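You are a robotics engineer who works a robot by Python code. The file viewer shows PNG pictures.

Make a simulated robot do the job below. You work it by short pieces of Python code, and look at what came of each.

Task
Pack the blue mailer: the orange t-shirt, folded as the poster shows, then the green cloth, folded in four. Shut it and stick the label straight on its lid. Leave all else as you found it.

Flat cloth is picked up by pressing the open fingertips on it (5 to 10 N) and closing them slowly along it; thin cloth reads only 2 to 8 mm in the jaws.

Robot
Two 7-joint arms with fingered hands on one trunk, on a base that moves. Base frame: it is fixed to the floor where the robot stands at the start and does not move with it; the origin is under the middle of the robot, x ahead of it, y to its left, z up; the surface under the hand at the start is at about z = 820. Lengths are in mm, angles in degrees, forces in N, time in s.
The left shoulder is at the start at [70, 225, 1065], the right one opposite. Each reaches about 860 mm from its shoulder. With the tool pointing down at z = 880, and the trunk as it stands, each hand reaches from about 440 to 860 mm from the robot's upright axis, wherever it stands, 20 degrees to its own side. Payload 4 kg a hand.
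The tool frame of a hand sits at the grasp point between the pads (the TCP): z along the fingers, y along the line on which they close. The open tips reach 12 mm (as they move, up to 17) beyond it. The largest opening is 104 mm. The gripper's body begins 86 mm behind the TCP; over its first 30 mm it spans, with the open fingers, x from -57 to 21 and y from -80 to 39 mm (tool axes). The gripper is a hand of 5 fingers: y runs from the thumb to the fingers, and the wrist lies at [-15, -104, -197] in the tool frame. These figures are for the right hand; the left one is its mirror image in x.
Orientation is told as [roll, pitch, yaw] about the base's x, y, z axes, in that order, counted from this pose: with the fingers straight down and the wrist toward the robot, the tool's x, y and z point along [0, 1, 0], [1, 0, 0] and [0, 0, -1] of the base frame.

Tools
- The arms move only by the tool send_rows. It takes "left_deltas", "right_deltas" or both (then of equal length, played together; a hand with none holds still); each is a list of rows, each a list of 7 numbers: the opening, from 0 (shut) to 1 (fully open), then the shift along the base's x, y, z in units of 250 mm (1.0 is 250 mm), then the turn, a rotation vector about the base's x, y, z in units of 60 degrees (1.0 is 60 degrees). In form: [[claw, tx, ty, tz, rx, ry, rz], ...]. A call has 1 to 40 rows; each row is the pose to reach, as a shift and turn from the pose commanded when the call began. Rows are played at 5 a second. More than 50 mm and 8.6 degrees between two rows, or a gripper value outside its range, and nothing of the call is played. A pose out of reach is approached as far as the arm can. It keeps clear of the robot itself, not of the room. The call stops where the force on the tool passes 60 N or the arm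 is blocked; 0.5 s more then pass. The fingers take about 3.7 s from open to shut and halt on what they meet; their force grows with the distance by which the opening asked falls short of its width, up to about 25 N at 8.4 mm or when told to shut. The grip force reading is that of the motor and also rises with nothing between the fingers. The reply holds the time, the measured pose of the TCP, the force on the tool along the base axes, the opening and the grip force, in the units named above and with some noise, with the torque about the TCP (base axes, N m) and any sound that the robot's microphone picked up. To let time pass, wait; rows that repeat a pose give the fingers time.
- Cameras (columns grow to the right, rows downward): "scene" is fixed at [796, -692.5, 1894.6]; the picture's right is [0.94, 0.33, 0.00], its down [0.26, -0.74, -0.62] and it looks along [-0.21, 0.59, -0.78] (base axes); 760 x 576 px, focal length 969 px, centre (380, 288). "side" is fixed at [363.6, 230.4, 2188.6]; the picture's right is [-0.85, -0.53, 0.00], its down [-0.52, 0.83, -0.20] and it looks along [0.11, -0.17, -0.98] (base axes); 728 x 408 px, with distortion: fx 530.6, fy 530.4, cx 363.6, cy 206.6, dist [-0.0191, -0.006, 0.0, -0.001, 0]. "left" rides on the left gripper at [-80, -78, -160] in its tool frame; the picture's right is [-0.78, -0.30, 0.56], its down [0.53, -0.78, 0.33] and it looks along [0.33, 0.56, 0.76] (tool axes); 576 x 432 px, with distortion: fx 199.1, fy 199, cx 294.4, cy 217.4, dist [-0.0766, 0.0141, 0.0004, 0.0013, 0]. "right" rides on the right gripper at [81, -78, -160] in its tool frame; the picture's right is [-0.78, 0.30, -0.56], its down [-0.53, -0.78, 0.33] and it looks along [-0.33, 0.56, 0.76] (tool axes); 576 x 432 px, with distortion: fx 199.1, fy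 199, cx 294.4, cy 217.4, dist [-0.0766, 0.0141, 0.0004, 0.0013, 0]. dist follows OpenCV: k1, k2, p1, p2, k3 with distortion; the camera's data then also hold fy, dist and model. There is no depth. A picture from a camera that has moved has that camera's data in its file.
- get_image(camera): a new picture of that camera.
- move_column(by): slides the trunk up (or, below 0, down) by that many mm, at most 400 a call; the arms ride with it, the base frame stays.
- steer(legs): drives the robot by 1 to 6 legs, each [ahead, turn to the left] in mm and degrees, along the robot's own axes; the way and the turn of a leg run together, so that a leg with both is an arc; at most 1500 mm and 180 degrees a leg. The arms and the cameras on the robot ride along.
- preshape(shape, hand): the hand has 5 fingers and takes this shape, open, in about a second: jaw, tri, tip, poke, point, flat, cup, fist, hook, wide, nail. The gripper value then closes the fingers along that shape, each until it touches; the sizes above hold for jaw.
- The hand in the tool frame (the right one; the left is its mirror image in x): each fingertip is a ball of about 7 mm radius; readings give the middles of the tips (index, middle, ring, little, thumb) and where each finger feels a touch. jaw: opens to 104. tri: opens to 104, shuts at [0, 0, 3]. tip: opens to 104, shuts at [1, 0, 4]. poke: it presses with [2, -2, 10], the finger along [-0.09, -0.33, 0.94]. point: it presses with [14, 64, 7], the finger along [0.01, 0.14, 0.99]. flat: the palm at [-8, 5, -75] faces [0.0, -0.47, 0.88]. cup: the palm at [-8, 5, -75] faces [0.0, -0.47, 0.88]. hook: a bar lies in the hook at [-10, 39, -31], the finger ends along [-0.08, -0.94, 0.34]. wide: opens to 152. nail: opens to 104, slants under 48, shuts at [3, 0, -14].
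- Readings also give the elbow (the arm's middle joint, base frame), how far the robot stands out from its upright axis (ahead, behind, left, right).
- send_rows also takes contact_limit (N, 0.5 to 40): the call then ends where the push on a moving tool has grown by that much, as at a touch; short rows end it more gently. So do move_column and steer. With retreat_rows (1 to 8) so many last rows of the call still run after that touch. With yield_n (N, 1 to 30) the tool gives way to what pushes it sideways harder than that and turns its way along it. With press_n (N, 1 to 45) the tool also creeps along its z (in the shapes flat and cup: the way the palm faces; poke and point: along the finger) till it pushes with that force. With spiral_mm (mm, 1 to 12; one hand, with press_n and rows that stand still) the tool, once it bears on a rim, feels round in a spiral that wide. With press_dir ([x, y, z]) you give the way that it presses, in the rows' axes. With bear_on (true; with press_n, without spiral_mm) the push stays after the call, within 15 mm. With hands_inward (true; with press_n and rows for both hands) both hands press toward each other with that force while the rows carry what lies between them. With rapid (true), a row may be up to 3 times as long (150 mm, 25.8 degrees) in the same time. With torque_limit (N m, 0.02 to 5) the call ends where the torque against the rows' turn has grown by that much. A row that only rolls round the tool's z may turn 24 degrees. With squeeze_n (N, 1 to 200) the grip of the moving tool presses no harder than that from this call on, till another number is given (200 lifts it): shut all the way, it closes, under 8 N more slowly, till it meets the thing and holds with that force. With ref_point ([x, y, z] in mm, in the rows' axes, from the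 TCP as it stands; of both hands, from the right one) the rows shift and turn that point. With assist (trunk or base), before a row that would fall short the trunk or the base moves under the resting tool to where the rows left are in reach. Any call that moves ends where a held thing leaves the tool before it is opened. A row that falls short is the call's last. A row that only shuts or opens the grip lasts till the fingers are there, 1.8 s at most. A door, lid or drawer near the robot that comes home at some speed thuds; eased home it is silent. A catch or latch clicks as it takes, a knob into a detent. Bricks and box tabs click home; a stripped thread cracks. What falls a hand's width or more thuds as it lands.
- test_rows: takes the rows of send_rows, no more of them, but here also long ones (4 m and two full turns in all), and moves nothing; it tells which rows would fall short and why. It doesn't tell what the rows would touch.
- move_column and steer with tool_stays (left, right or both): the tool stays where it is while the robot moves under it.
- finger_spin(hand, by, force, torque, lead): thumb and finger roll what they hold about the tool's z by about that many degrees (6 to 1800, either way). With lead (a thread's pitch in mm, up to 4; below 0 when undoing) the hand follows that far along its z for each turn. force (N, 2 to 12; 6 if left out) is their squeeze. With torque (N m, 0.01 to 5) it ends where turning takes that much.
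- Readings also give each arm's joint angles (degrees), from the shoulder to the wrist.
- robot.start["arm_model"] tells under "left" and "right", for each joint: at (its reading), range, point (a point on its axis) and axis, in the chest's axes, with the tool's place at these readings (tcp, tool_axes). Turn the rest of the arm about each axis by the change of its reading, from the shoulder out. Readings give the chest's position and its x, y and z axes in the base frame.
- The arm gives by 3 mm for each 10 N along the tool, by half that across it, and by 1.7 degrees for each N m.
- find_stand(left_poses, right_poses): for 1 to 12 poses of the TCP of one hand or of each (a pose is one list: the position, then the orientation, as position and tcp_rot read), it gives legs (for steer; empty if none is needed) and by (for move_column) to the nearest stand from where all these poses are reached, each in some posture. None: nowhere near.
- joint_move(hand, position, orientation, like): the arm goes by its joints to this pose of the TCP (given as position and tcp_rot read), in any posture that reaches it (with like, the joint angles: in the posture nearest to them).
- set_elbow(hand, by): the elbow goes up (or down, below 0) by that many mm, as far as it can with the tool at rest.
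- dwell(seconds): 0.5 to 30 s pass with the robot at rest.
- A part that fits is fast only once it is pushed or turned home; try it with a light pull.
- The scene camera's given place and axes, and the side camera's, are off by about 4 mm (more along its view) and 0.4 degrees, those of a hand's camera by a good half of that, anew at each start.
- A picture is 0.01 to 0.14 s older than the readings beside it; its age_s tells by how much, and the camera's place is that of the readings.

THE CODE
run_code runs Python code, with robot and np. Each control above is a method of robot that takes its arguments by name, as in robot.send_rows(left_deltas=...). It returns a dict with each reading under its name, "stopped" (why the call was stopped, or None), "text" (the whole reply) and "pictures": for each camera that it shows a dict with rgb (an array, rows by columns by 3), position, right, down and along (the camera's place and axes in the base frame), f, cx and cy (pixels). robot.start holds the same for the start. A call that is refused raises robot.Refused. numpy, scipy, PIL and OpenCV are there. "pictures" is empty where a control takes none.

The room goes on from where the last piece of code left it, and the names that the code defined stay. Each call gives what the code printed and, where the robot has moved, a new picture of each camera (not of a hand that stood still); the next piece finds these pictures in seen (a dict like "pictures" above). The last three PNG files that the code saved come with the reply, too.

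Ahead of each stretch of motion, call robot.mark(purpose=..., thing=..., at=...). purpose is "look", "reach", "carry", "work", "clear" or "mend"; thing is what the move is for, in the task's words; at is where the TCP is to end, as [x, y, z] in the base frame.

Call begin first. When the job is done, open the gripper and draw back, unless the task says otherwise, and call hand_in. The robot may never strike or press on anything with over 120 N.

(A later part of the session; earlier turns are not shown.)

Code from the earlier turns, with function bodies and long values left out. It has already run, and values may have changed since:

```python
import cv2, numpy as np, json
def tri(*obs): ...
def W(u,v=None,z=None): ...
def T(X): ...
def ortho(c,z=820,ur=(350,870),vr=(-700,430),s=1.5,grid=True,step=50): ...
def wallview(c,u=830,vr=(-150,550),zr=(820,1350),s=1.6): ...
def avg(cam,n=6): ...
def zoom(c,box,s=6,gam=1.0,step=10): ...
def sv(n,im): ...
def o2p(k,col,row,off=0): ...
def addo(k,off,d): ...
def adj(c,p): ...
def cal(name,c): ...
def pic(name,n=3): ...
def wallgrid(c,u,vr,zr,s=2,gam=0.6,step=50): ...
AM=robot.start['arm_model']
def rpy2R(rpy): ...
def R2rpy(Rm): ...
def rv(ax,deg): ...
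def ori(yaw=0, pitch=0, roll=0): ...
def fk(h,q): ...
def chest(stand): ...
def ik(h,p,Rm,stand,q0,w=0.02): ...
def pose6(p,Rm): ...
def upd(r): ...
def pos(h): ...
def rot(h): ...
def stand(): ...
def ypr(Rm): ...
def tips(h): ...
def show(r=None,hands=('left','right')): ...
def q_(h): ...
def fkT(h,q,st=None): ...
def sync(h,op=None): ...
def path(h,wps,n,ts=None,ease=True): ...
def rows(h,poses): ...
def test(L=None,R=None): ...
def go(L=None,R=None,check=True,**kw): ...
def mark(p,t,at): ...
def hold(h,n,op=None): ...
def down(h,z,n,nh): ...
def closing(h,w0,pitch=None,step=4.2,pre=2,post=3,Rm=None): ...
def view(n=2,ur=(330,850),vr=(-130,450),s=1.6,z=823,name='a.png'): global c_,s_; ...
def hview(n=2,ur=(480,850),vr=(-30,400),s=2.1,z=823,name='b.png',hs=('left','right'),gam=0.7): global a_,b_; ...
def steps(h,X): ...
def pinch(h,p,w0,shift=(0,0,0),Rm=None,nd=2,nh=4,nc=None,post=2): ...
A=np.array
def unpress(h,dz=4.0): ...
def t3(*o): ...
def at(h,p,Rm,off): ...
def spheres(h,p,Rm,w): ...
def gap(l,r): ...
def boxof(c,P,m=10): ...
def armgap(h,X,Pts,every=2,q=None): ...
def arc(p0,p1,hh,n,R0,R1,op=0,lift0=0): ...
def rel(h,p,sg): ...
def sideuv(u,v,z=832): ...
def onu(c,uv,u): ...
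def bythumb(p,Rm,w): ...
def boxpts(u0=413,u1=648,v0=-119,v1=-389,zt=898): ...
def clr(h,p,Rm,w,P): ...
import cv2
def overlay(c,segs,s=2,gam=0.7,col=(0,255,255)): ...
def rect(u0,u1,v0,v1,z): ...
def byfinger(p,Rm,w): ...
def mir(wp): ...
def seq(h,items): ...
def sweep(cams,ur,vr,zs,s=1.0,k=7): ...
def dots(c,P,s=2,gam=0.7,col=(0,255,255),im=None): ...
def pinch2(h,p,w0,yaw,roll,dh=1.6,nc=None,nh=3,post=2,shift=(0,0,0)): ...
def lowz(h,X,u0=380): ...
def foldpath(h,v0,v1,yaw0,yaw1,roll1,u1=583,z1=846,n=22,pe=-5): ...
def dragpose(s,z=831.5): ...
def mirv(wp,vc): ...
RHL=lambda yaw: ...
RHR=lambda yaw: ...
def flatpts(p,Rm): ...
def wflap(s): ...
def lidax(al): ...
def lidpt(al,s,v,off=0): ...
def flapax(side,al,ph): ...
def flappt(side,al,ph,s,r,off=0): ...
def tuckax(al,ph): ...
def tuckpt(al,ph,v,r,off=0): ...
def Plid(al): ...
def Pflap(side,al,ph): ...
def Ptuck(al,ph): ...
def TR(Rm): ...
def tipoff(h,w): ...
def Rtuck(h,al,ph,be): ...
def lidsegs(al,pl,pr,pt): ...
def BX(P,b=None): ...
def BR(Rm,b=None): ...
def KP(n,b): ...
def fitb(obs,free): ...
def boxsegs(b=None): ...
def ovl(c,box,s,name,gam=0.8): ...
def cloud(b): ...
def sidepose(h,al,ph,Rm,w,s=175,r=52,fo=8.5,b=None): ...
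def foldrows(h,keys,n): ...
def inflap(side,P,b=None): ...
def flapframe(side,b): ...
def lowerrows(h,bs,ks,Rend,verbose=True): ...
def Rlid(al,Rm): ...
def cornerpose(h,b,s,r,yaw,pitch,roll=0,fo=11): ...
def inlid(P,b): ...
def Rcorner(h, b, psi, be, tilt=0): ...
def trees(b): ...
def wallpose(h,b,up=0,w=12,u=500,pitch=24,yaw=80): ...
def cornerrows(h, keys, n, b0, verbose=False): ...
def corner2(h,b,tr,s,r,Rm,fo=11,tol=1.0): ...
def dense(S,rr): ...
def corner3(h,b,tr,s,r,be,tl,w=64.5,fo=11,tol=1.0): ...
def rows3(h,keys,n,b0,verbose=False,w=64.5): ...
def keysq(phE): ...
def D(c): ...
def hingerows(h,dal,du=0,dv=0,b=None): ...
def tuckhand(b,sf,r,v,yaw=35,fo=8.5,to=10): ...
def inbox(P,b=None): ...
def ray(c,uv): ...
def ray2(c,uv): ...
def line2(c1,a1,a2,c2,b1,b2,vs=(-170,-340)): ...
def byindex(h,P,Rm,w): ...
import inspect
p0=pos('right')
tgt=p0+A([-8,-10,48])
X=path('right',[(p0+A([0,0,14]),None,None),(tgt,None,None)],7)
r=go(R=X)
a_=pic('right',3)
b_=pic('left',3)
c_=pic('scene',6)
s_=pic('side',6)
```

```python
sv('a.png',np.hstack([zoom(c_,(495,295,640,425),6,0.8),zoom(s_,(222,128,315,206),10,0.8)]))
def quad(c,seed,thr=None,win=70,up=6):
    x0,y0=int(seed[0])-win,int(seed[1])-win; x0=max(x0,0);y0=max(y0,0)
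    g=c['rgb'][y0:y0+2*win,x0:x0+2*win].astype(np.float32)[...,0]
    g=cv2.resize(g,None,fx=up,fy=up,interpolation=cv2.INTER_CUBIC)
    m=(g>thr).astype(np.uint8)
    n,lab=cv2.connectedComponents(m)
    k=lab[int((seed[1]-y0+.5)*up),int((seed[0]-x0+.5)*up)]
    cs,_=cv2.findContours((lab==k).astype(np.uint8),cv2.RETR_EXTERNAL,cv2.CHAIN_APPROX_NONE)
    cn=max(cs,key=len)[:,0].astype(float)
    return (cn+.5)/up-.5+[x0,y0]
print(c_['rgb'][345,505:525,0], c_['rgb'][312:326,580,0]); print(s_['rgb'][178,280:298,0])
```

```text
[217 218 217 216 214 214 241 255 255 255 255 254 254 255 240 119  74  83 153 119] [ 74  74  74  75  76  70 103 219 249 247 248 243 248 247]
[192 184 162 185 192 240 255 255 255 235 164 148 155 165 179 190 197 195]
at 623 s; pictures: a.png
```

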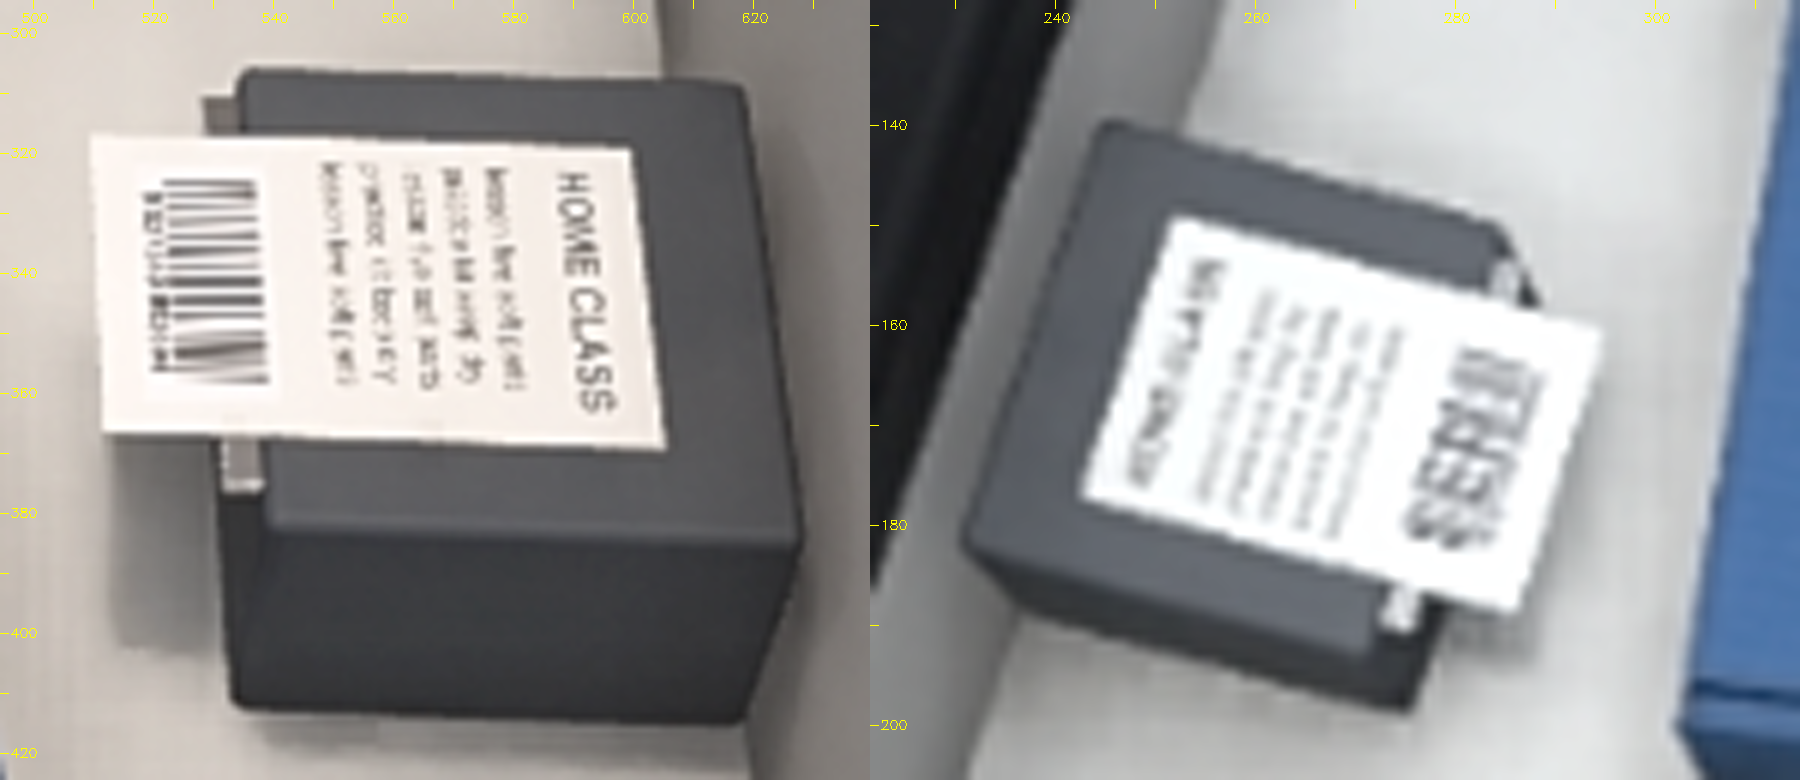

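```python
zc=lambda x,y:(495+x/6-.5,295+y/6-.5); zs=lambda x,y:(222+(x-870)/10-.5,128+y/10-.5)
LBL={}
for n,a,b in (('NL',(90,133),(1517,612)),('NR',(104,433),(1604,327)),('FL',(631,150),(1082,498)),('FR',(666,449),(1174,215)),('plateL',(202,97),(1412,632))):
    LBL[n]=t3((c_,zc(*a)),(s_,zs(*b)))
t3((c_,zc(90,133)),(s_,zs(1517,612)),(a_,(305,175)))
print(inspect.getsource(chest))
print(robot.start['text'][:1500])
```

```text
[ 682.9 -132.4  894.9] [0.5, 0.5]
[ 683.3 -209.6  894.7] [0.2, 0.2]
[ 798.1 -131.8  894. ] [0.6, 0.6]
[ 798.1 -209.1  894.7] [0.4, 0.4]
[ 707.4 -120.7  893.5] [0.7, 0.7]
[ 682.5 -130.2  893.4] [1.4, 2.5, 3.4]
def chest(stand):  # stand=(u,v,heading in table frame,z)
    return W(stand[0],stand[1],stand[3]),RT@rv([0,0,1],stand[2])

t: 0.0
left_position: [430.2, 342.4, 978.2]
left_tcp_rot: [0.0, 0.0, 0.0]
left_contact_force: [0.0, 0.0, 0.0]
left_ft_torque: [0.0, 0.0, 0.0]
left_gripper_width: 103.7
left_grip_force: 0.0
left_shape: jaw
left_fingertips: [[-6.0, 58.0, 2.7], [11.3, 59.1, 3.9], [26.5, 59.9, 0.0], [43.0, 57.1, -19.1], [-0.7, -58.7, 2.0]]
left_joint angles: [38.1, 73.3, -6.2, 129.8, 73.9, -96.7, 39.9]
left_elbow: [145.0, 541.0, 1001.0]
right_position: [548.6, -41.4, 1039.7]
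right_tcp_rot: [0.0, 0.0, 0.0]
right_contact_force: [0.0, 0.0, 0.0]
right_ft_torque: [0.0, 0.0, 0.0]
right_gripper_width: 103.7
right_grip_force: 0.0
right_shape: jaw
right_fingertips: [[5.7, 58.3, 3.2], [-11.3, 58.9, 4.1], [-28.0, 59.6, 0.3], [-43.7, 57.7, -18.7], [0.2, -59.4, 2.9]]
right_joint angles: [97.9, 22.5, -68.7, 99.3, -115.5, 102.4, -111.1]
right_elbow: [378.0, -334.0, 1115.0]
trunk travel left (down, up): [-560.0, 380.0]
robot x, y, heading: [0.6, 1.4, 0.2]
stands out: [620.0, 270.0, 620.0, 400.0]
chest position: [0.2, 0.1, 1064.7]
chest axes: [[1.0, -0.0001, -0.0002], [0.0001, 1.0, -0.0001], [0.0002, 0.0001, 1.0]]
at 623 s; pictures: none, as the robot has not moved
```

```python
rgL=A(AM['left']['range']);rgR=A(AM['right']['range'])
def marg(h,q):
    rg=A(AM[h]['range']); return np.minimum(q-rg[:,0],rg[:,1]-q).min()
def chain(h,st,poses,q0):
    out=[];q=q0
    for p,Rm in poses:
        q,e,pts=ik(h,p,Rm,st,q); out.append((q,e,pts))
    return out
qL=q_('left');qR=q_('right')
for yaw in(-60,-75,-90):
  for st in [(-22,-375,2.9,1146),(40,-372,2.9,1146),(80,-370,2.9,1146),(80,-370,2.9,1080),(80,-370,15,1100),(90,-300,0,1100),(90,-250,-10,1100)]:
    o=chain('left',st,[((640,-90,960),ori(yaw,60,10)),((695,-146,895),ori(yaw,62,0)),((600,-200,980),ori(yaw+4,58,0)),((489,-244,935),ori(yaw+7.8,52,0))],qL)
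    print(yaw,st,'pick e',round(o[1][1]),o[1][0].round(),'elb',o[1][2][3].round(),'| place e',round(o[3][1]),o[3][0].round(),'elb',o[3][2][3].round())
```

```text
-60 (-22, -375, 2.9, 1146) pick e 3 [ 63.  17. -31.   8. -40.  81.  68.] elb [ 323.  -43. 1017.] | place e 0 [ 25.  57. -43. 114. -42.  12. 100.] elb [119. 126. 979.]
-60 (40, -372, 2.9, 1146) pick e 0 [ 41.  32. -30.  52. -34.  63.  79.] elb [290.  31. 941.] | place e 0 [ 12.  62. -36. 126. -38.   8.  94.] elb [134. 144. 988.]
-60 (80, -370, 2.9, 1146) pick e 0 [ 32.  37. -29.  66. -32.  58.  80.] elb [288.  58. 929.] | place e 0 [ -0.  64. -28. 132. -36.   6.  88.] elb [140. 151. 993.]
-60 (80, -370, 2.9, 1080) pick e 0 [ 35.  42. -30.  75. -32.  52.  88.] elb [287.  81. 886.] | place e 0 [ 15.  74. -36. 139. -35.  -1. 101.] elb [165. 175. 988.]
-60 (80, -370, 15, 1100) pick e 0 [ 47.  24. -38.  58. -39.  60.  86.] elb [286.  43. 903.] | place e 0 [ 49.  60. -71. 129. -46.   1. 110.] elb [157. 168. 986.]
-60 (90, -300, 0, 1100) pick e 0 [ 29.  43. -31.  85. -31.  41.  85.] elb [298. 140. 891.] | place e 0 [ 30.  67. -59. 143. -28. -17.  85.] elb [241. 223. 982.]
-60 (90, -250, -10, 1100) pick e 0 [ 15.  49. -20.  96. -28.  33.  82.] elb [315. 185. 889.] | place e 19 [  9.  64. -42. 144. -33. -20.  83.] elb [287. 240. 950.]
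-75 (-22, -375, 2.9, 1146) pick e 39 [ 65.  18. -39.   7. -38.  87.  71.] elb [ 327.  -42. 1028.] | place e 0 [ 30.  52. -40. 102. -39.  36.  97.] elb [143. 110. 968.]
-75 (40, -372, 2.9, 1146) pick e 3 [ 63.  19. -34.   8. -41.  96.  71.] elb [ 381.  -32. 1017.] | place e 0 [ 15.  56. -30. 115. -43.  33.  99.] elb [153. 126. 964.]
-75 (80, -370, 2.9, 1146) pick e 0 [ 46.  30. -32.  43. -36.  83.  80.] elb [351.  26. 957.] | place e 0 [  7.  60. -27. 122. -39.  29.  95.] elb [163. 142. 978.]
-75 (80, -370, 2.9, 1080) pick e 0 [ 47.  35. -32.  55. -35.  77.  89.] elb [342.  50. 904.] | place e 0 [ 16.  67. -28. 128. -37.  25. 105.] elb [178. 161. 954.]
-75 (80, -370, 15, 1100) pick e 0 [ 62.  13. -38.  25. -41.  88.  80.] elb [357.  -1. 960.] | place e 0 [ 33.  48. -44. 118. -54.  34. 115.] elb [161. 130. 916.]
-75 (90, -300, 0, 1100) pick e 0 [ 39.  37. -32.  68. -34.  65.  88.] elb [344. 113. 900.] | place e 0 [ 28.  66. -49. 134. -45.   9. 107.] elb [241. 220. 975.]
-75 (90, -250, -10, 1100) pick e 0 [ 26.  46. -25.  82. -30.  55.  86.] elb [356. 168. 898.] | place e 0 [ 19.  71. -46. 141. -32.  -4.  92.] elb [304. 253. 990.]
-90 (-22, -375, 2.9, 1146) pick e 76 [ 67.  18. -39.   7. -43.  93.  72.] elb [ 330.  -42. 1037.] | place e 0 [ 35.  43. -37.  89. -41.  60.  98.] elb [182.  79. 953.]
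-90 (40, -372, 2.9, 1146) pick e 38 [ 65.  19. -41.   7. -41. 102.  72.] elb [ 387.  -35. 1028.] | place e 0 [ 27.  52. -37. 103. -38.  53.  96.] elb [196. 114. 964.]
-90 (80, -370, 2.9, 1146) pick e 14 [ 64.  19. -39.   7. -42. 107.  72.] elb [ 423.  -30. 1021.] | place e 0 [ 18.  55. -31. 111. -38.  50.  96.] elb [203. 127. 964.]
-90 (80, -370, 2.9, 1080) pick e 0 [ 66.  22. -36.  16. -41. 106.  81.] elb [422. -15. 968.] | place e 0 [ 23.  57. -27. 117. -40.  49. 107.] elb [214. 135. 917.]
-90 (80, -370, 15, 1100) pick e 32 [ 70.   7. -48.   7. -38. 102.  76.] elb [ 387.  -29. 1002.] | place e 0 [ 42.  43. -49. 105. -42.  52. 105.] elb [204. 120. 923.]
-90 (90, -300, 0, 1100) pick e 0 [ 51.  28. -35.  45. -37.  89.  86.] elb [401.  71. 928.] | place e 0 [ 24.  56. -37. 123. -46.  36. 109.] elb [255. 191. 929.]
-90 (90, -250, -10, 1100) pick e 0 [ 38.  40. -30.  64. -32.  77.  88.] elb [405. 133. 909.] | place e 0 [ 17.  65. -35. 131. -42.  22. 104.] elb [308. 238. 961.]
at 623 s; pictures: none, as the robot has not moved
```

```python
stN=(80,-370,2.9,1120)
for yaw in(50,70,85,98):
  for pit in (0,20):
    o=chain('right',stN,[((520,-370,990),ori(yaw,pit,0)),((542,-298,905),ori(yaw,pit,0))],qR)
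    print(yaw,pit,[ (round(x[1]),x[0].round(),x[2][3].round()) for x in o][1])
sync('left')
boxP=BX(A([(u,v,z) for u in np.linspace(413,648,25) for v in np.linspace(-119,-389,28) for z in (901,)]+[(u,v,z) for u in np.linspace(413,648,25) for v in(-119,-389) for z in np.linspace(820,901,9)]+[(u,v,z) for u in(413,648) for v in np.linspace(-119,-389,28) for z in np.linspace(820,901,9)],float))
dispP=A([(u,v,895) for u in np.linspace(717,825,23) for v in np.linspace(-113,-233,25)]+[(717,v,z) for v in np.linspace(-113,-233,25) for z in np.linspace(820,895,16)]+[(u,-113,z) for u in np.linspace(717,825,23) for z in np.linspace(820,895,16)]+[(707.4,v,893) for v in np.linspace(-120,-222,35)],float)
pL=pos('left')
XL=path('left',[(pL+A([0,4,22]),rot('left'),None),((530,-105,975),ori(-79,60,15),45),((565,-70,965),ori(-75,63,0),30)],12)
pR=pos('right')
XR=path('right',[(pR+A([3,-12,30]),None,None),((425,-385,985),ori(70,10,0),20)],12)
print(steps('left',XL),steps('right',XR))
print([clr('left',p,R_,w*104,boxP) for p,R_,w in XL]); print([clr('right',p,R_,w*104,boxP) for p,R_,w in XR])
print([round((lambda S:(S[0][:,2]-S[1]).min())(spheres('left',p,R_,w*104))) for p,R_,w in XL])
test(XL,XR)
Rp=ori(-75,65,0)
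for w in (30,15,2): print(w,clr('left',A([696,-147,897.5]),Rp,w,boxP),clr('left',A([696,-147,897.5]),Rp,w,dispP))
S,rr=spheres('left',A([696,-147,897.5]),Rp,2); print(np.c_[S,rr].round()[[0,5,10,15,20,21,22,23,24,25,26,27,28]])
```

```text
50 0 (0, array([ 101.,   23., -105.,  114.,   65.,  -51.,   55.]), array([ 472., -689., 1176.]))
50 20 (0, array([ 113.,   23., -127.,  125.,   15.,  -39.,  105.]), array([ 457., -692., 1228.]))
70 0 (0, array([ 91.,  27., -94., 108.,  78., -51.,  19.]), array([ 471., -707., 1122.]))
70 20 (0, array([  87.,   37., -100.,  117.,   58.,  -27.,   30.]), array([ 445., -760., 1105.]))
85 0 (0, array([ 82.,  26., -84., 103.,  88., -58.,  -7.]), array([ 470., -703., 1081.]))
85 20 (0, array([ 111.,   28., -128.,  108.,   -1.,    9.,   96.]), array([ 453., -715., 1214.]))
98 0 (0, array([ 124.,    8., -139.,   97.,   -3.,   28.,  105.]), array([ 444., -612., 1290.]))
98 20 (0, array([ 108.,   26., -126.,  100.,   -3.,   26.,   90.]), array([ 460., -705., 1203.]))
(np.float64(17.4), np.float64(3.7)) (np.float64(13.6), np.float64(4.3))
[(2, 24), (12, 24), (19, 24), (25, 24), (33, 24), (41, 24), (47, 24), (53, 24), (57, 24), (61, 24), (63, 24), (65, 24)]
[(51, 24), (56, 24), (57, 24), (59, 24), (61, 24), (64, 24), (66, 24), (68, 24), (70, 24), (71, 24), (72, 24), (72, 24)]
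[892, 903, 912, 920, 926, 931, 934, 932, 928, 923, 918, 914]
test: every row is in reach
30 (34, 26) (13, 24)
15 (34, 26) (8, 24)
2 (34, 26) (2, 10)
[[ 692. -154.  903.    8.]
 [ 708. -150.  903.    8.]
 [ 724. -143.  905.    8.]
 [ 736. -129.  910.    8.]
 [ 686.  -54.  935.   38.]
 [ 677.  -19.  919.   38.]
 [ 666.   23.  906.   42.]
 [ 653.   72.  886.   48.]
 [ 696. -146.  889.    8.]
 [ 691. -127.  885.   10.]
 [ 682.  -96.  884.   16.]
 [ 673.  -63.  888.   23.]
 [ 572.    4.  894.   28.]]
at 623 s; pictures: scene, side
```

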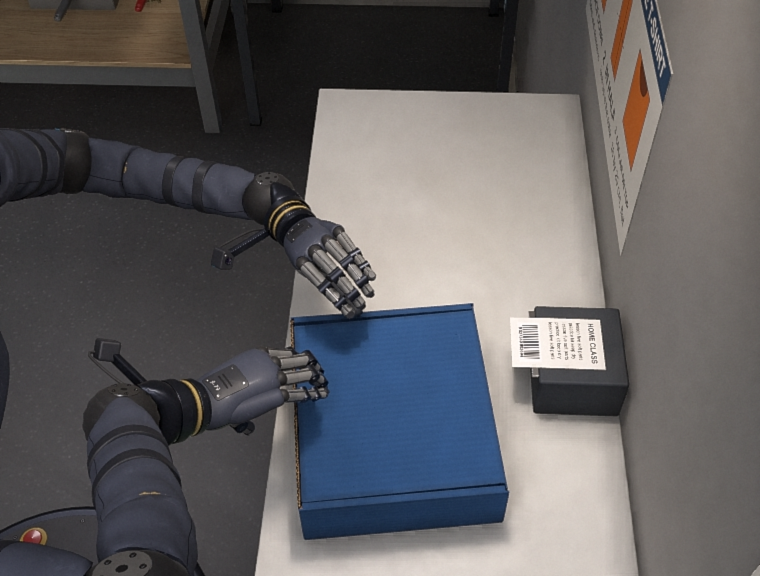

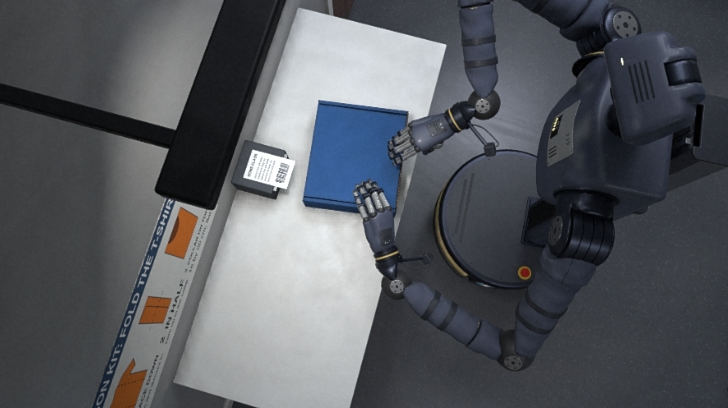

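```python
XR=path('right',[(pR+A([3,-12,30]),None,None),((432,-388,985),ori(95,20,0),25)],14)
XL=path('left',[(pL+A([0,4,22]),rot('left'),None),((530,-105,975),ori(-79,60,15),45),((565,-70,965),ori(-75,64,0),32)],14)
print(steps('left',XL),steps('right',XR), min(clr('right',p,R_,w*104,boxP)[0] for p,R_,w in XR))
mark('reach','label',(696,-147,897.5))
r=go(XL,XR)
if r and not r['stopped']:
    r=robot.steer(legs=[[100,0]]); show(r); sync('left',32/104); sync('right',25/104)
    c_=pic('scene',3); s_=pic('side',3); a_=pic('right',3); b_=pic('left',3)
    sv('c.png',cv2.resize(np.hstack([b_['rgb'],a_['rgb']]),None,fx=1.7,fy=1.7,interpolation=cv2.INTER_CUBIC))
```

```text
(np.float64(15.1), np.float64(3.2)) (np.float64(14.8), np.float64(5.7)) 52
test: every row is in reach
t 627.2 stopped: None
  > left joints allow a turn about the tool's z of: [30.0, -80.0]
  > right joints allow a turn about the tool's z of: [230.0, -360.0]
stand [ -21.  -374.1    2.9 1146.5]
left [566.6 -70.6 956.4] ypr [-73.5  64.   -1.9] F [-0.9 -1.  -0.7] w 31.8 g 0.0 elbow [225.  72. 983.] q [ 47.  41. -32.  47. -29.  88.  86.]
right [ 433.1 -387.1  979.5] ypr [94.7 18.8  0.2] F [-4.4  0.4 -0.8] w 25.1 g 0.0 elbow [ 306. -767. 1287.] q [ 124.   36. -138.  109.    5.   31.   86.]
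t 628.7 stopped: None
stand [  83.5 -368.8    2.9 1146.5]
left [670.1 -64.7 954.9] ypr [-73.3  64.   -2.1] F [-0.1 -1.4  0.1] w 31.8 g 0.0 elbow [327.  77. 983.] q [ 47.  41. -32.  47. -29.  88.  86.]
right [ 536.7 -381.4  978.4] ypr [94.7 18.8  0.3] F [-2.  -2.1 -0.1] w 25.3 g 0.0 elbow [ 408. -762. 1287.] q [ 124.   36. -138.  109.    5.   30.   86.]
at 629 s; pictures: scene, right, left, side, c.png
```

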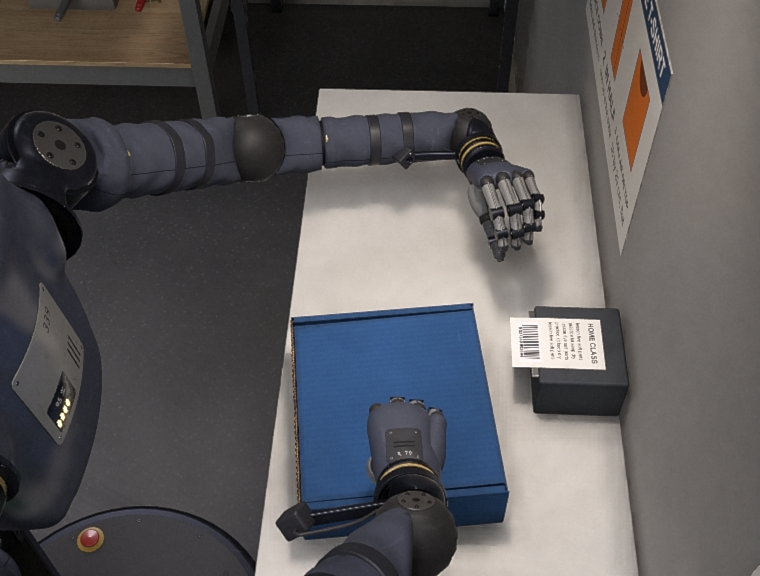

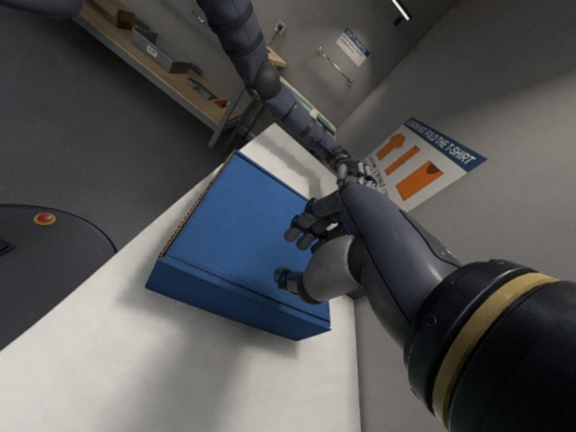

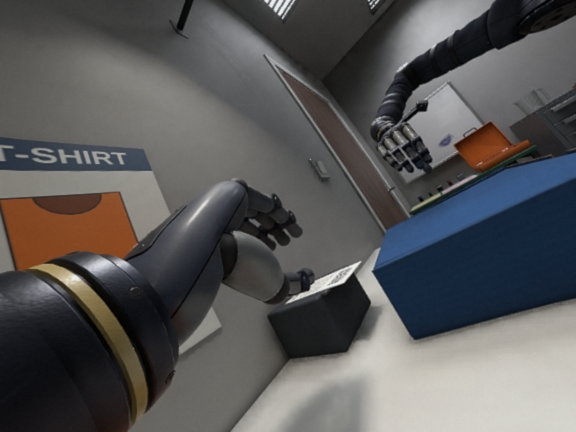

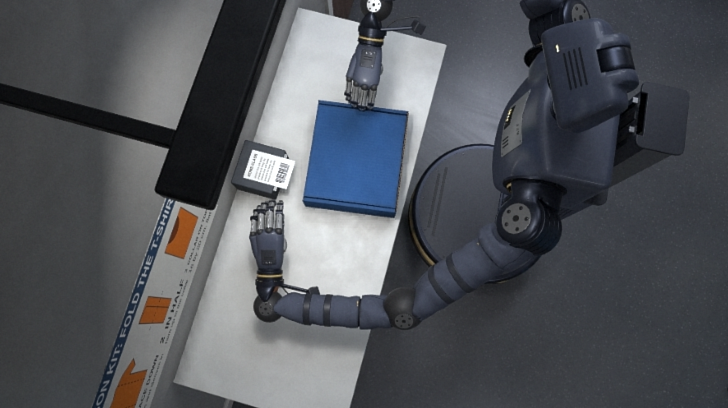

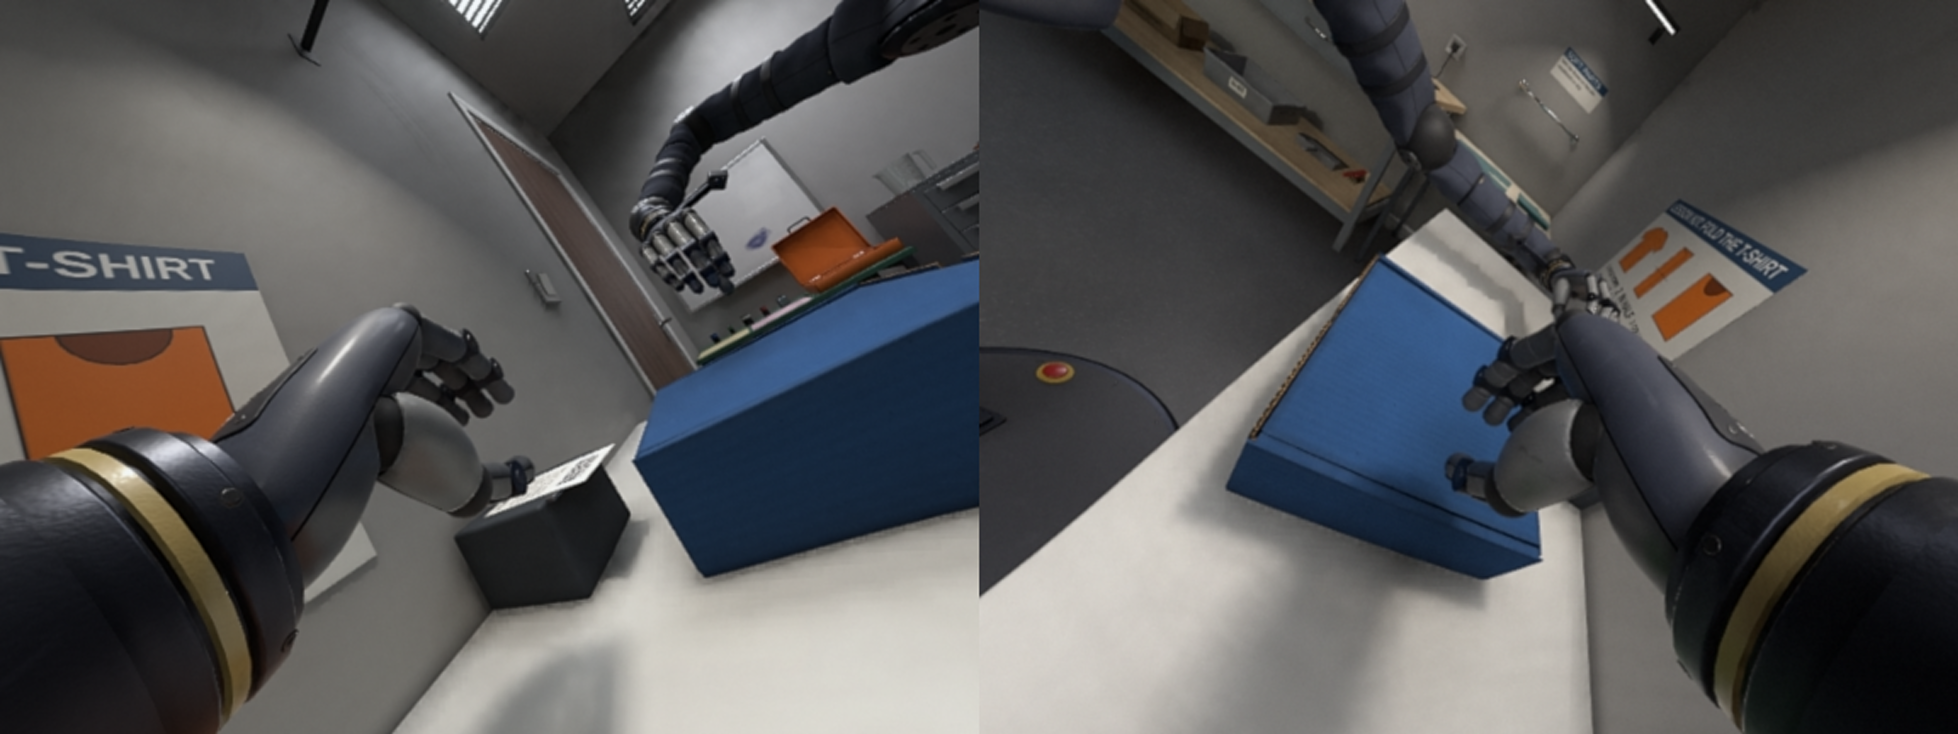

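```python
Rp=ori(-75,65,0); PK=A([695.5,-147,897.5]); dirp=A([np.cos(np.radians(75)),-np.sin(np.radians(75)),0])
pre=PK-38*dirp
X=path('left',[(PK-62*dirp+A([0,0,14]),Rp,28),(pre,Rp,26)],8)
print(steps('left',X),[clr('left',p,R_,w*104,np.vstack([boxP,dispP]))[0] for p,R_,w in X])
mark('reach','label',PK)
r=go(L=X,contact_limit=None) if False else go(L=X)
c_=pic('scene',3); s_=pic('side',3); b_=pic('left',4)
LP=A([LBL[k] for k in('NL','NR','FL','FR','plateL')])
im=dots(b_,np.vstack([LP,tips('left')]),s=6,gam=0.7)
sv('c.png',im[6*160:6*340,6*210:6*430])
print(tips('left').round(1))
```

```text
(np.float64(11.9), np.float64(0.3)) [60, 56, 51, 46, 35, 25, 17, 13]
test: every row is in reach
t 630.7 stopped: None
  > left joints allow a turn about the tool's z of: [10.0, -90.0]
stand [  81.8 -369.     2.9 1146.5]
left [ 684.  -110.4  898.9] ypr [-74.8  64.8  -0.4] F [ 0.  -1.4 -1.2] w 26.2 g 0.0 elbow [348.  40. 964.] q [ 46.  33. -34.  39. -31.  88.  78.]
[[ 680.9 -123.7  915.7]
 [ 696.9 -119.2  915.4]
 [ 711.9 -111.8  918. ]
 [ 724.2  -97.9  924.8]
 [ 682.2 -104.8  878.6]]
at 631 s; pictures: scene, left, side, c.png
```

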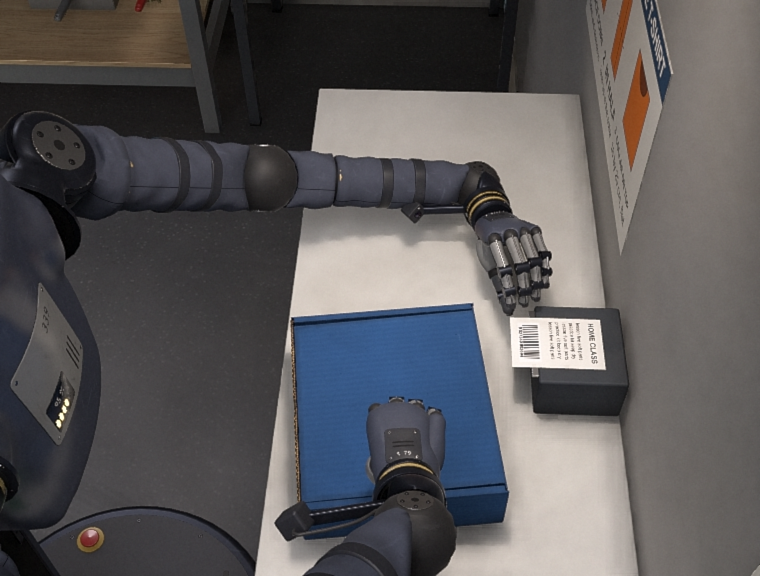

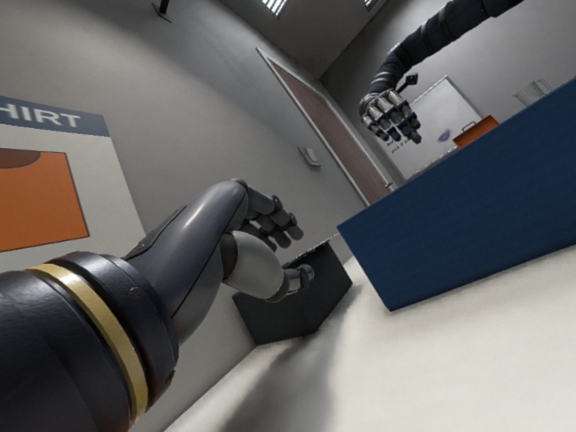

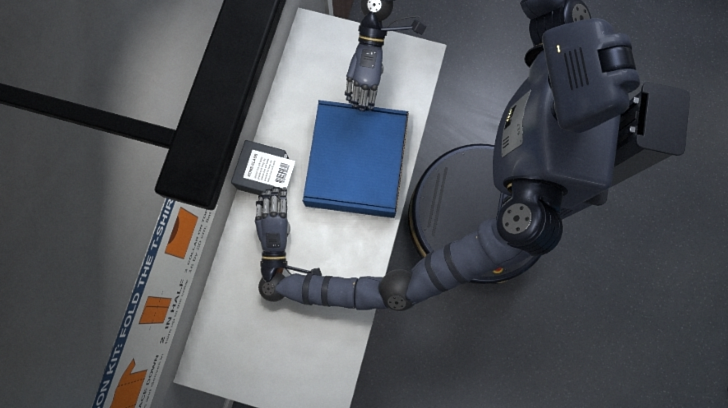

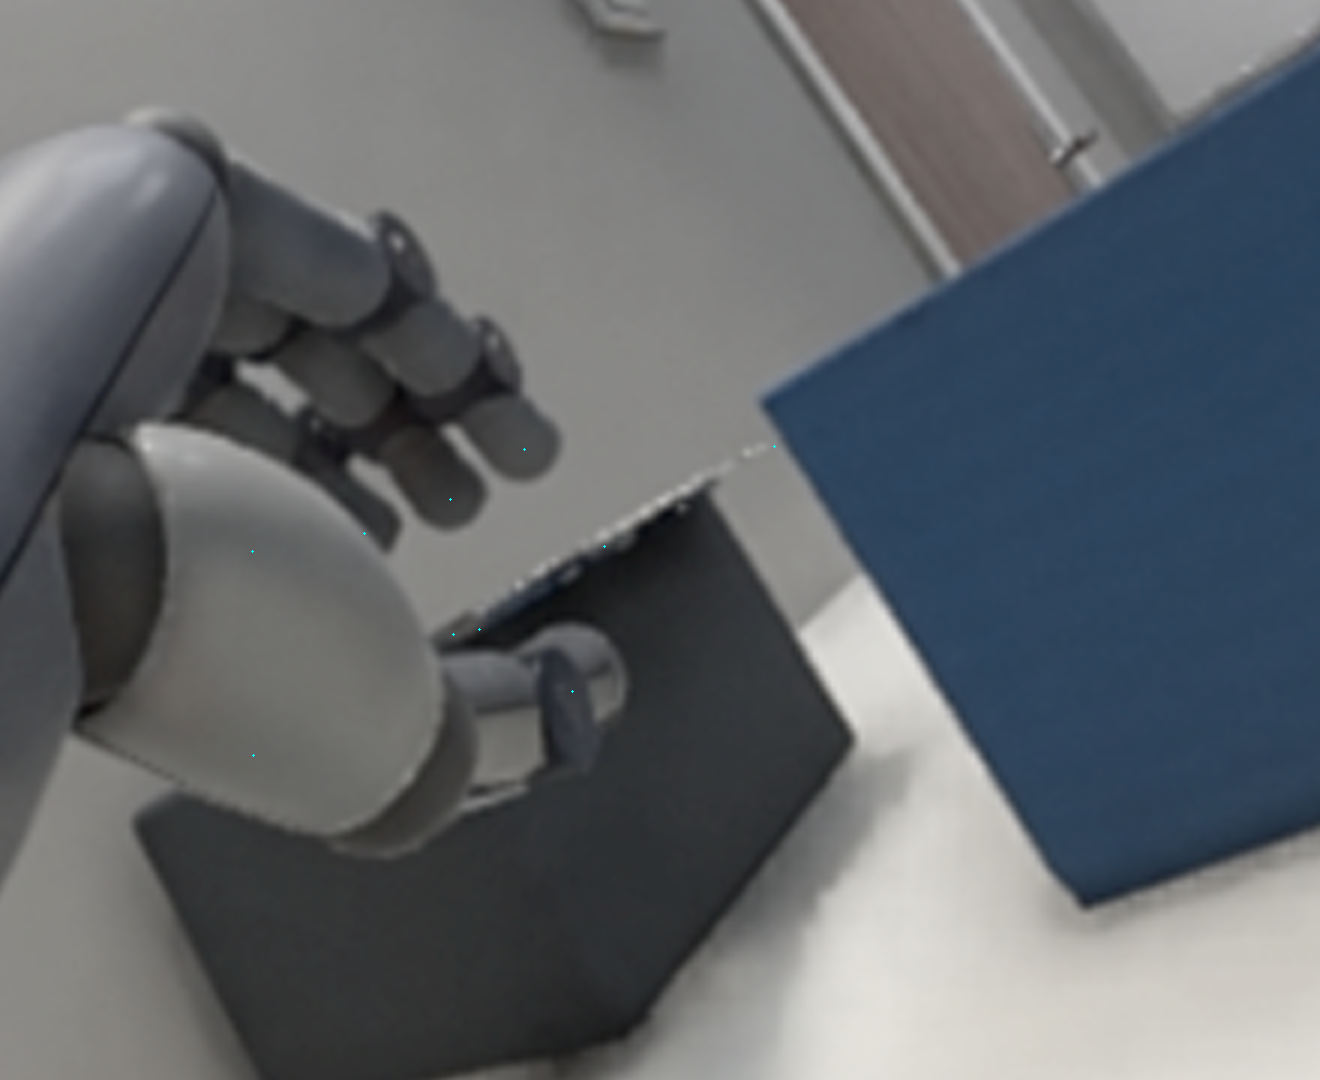

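```python
im1=dots(c_,np.vstack([LP,tips('left')]),s=7,gam=0.7,col=(255,0,0))[7*245:7*380,7*470:7*610]
im2=dots(s_,np.vstack([LP,tips('left')]),s=11,gam=0.7,col=(255,0,0))[11*145:11*231,11*235:11*315][:945]
sv('c.png',np.hstack([im1,im2]))
```

```text
at 631 s; pictures: c.png
```

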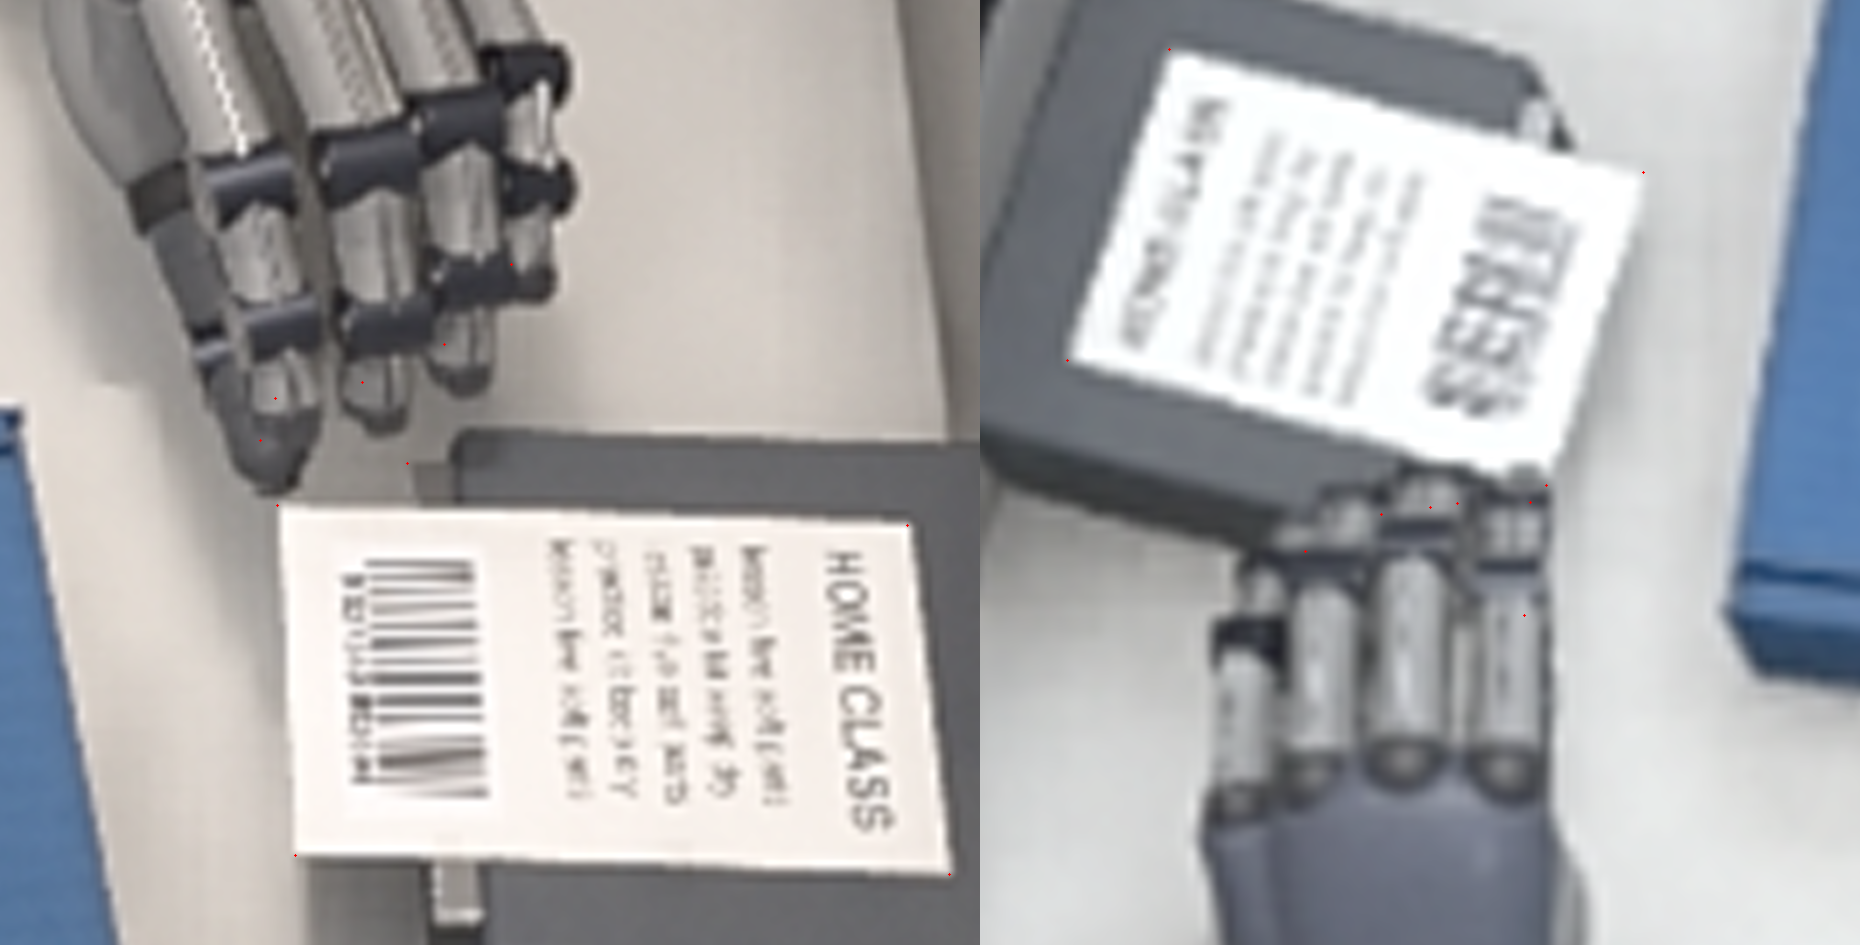

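```python
PK=A([695,-149,896.5])
X=path('left',[(PK,Rp,20)],6)
X+=seq('left',[(PK,Rp,w) for w in (14,8,3,0,0,0,0)])
mark('reach','label',PK)
r=go(L=X,squeeze_n=8); print(r['text'][:900])
c_=pic('scene',3); s_=pic('side',3); b_=pic('left',4)
im=dots(b_,np.vstack([LP,tips('left')]),s=5,gam=0.7)[5*160:5*340,5*210:5*410]
im1=dots(c_,np.vstack([LP,tips('left')]),s=6,gam=0.7,col=(255,0,0))[6*255:6*405,6*480:6*640]
sv('c.png',np.hstack([im,im1])); print(tips('left').round(1))
```

```text
test: every row is in reach
t 635.2 stopped: None
  > left_mean force: [0.26, -0.07, 0.6]
  > left_touch: [[-5.7, 0.8, 4.3], [10.7, 0.8, 5.5], [27.6, 0.0, 2.4], -, [-0.4, -0.6, 0.9]]
  > right_mean force: [-1.03, -0.73, -1.89]
  > left joints allow a turn about the tool's z of: [20.0, -120.0]
stand [  81.4 -369.1    2.9 1146.6]
left [ 693.4 -149.   898.5] ypr [-75.2  64.9  -0. ] F [ 0.5 -1.1  2.9] w 0.5 g 8.5 elbow [351.  28. 956.] q [ 46.  30. -34.  43. -32.  83.  78.]
t: 635.2
left_position: [707.1, 55.3, 898.5]
left_tcp_rot: [0.0, -64.9, -58.6]
left_contact_force: [0.8, -0.9, 2.9]
left_mean force: [0.26, -0.07, 0.6]
left_ft_torque: [0.0, -0.03, 0.03]
left_gripper_width: 0.5
left_grip_force: 8.5
left_shape: jaw
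left_fingertips: [[-5.8, 4.4, 4.0], [10.5, 5.9, 4.0], [27.1, 5.0, -0.2], [43.6, 3.2, -11.7], [-0.2, -7.1, 2.4]]
left_touch: [[-5.7, 0.8, 4.3], [10.7, 0.8, 5.5], [27.6, 0.0, 2.4], -, [-0.4, -0.6, 0.9]]
left_joint angles: [45.8, 30.5, -34.4, 42.7, -31.5, 83.1, 78.1]
left_elbow: [328.0, 127.0, 956.0]
right_position: [621.7, -213.0, 979.3]
right_tcp_rot: [0.2, -18.8, 111.3]
right_contact_force: [-1.0, -0.4, -2.1]
right_mean force: [-1.03, -0.73, -1.89]
right_ft_torque: [0.24, 0.25, 0.06]
right_gripper_width: 25.3
right_grip_force: 0.1
right_shape: jaw
right_fingertips: [[5.6, 18.9, 4.2], [-11.2, 18.6, 4.0], [-27.8, 20.3, 0.9], [-42.0, 22.5, -12.4],
[[ 689.2 -155.8  900.8]
 [ 705.1 -152.3  902.1]
 [ 720.1 -144.   903.1]
 [ 733.2 -128.9  906.4]
 [ 693.  -148.3  891.1]]
at 635 s; pictures: scene, left, side, c.png
```

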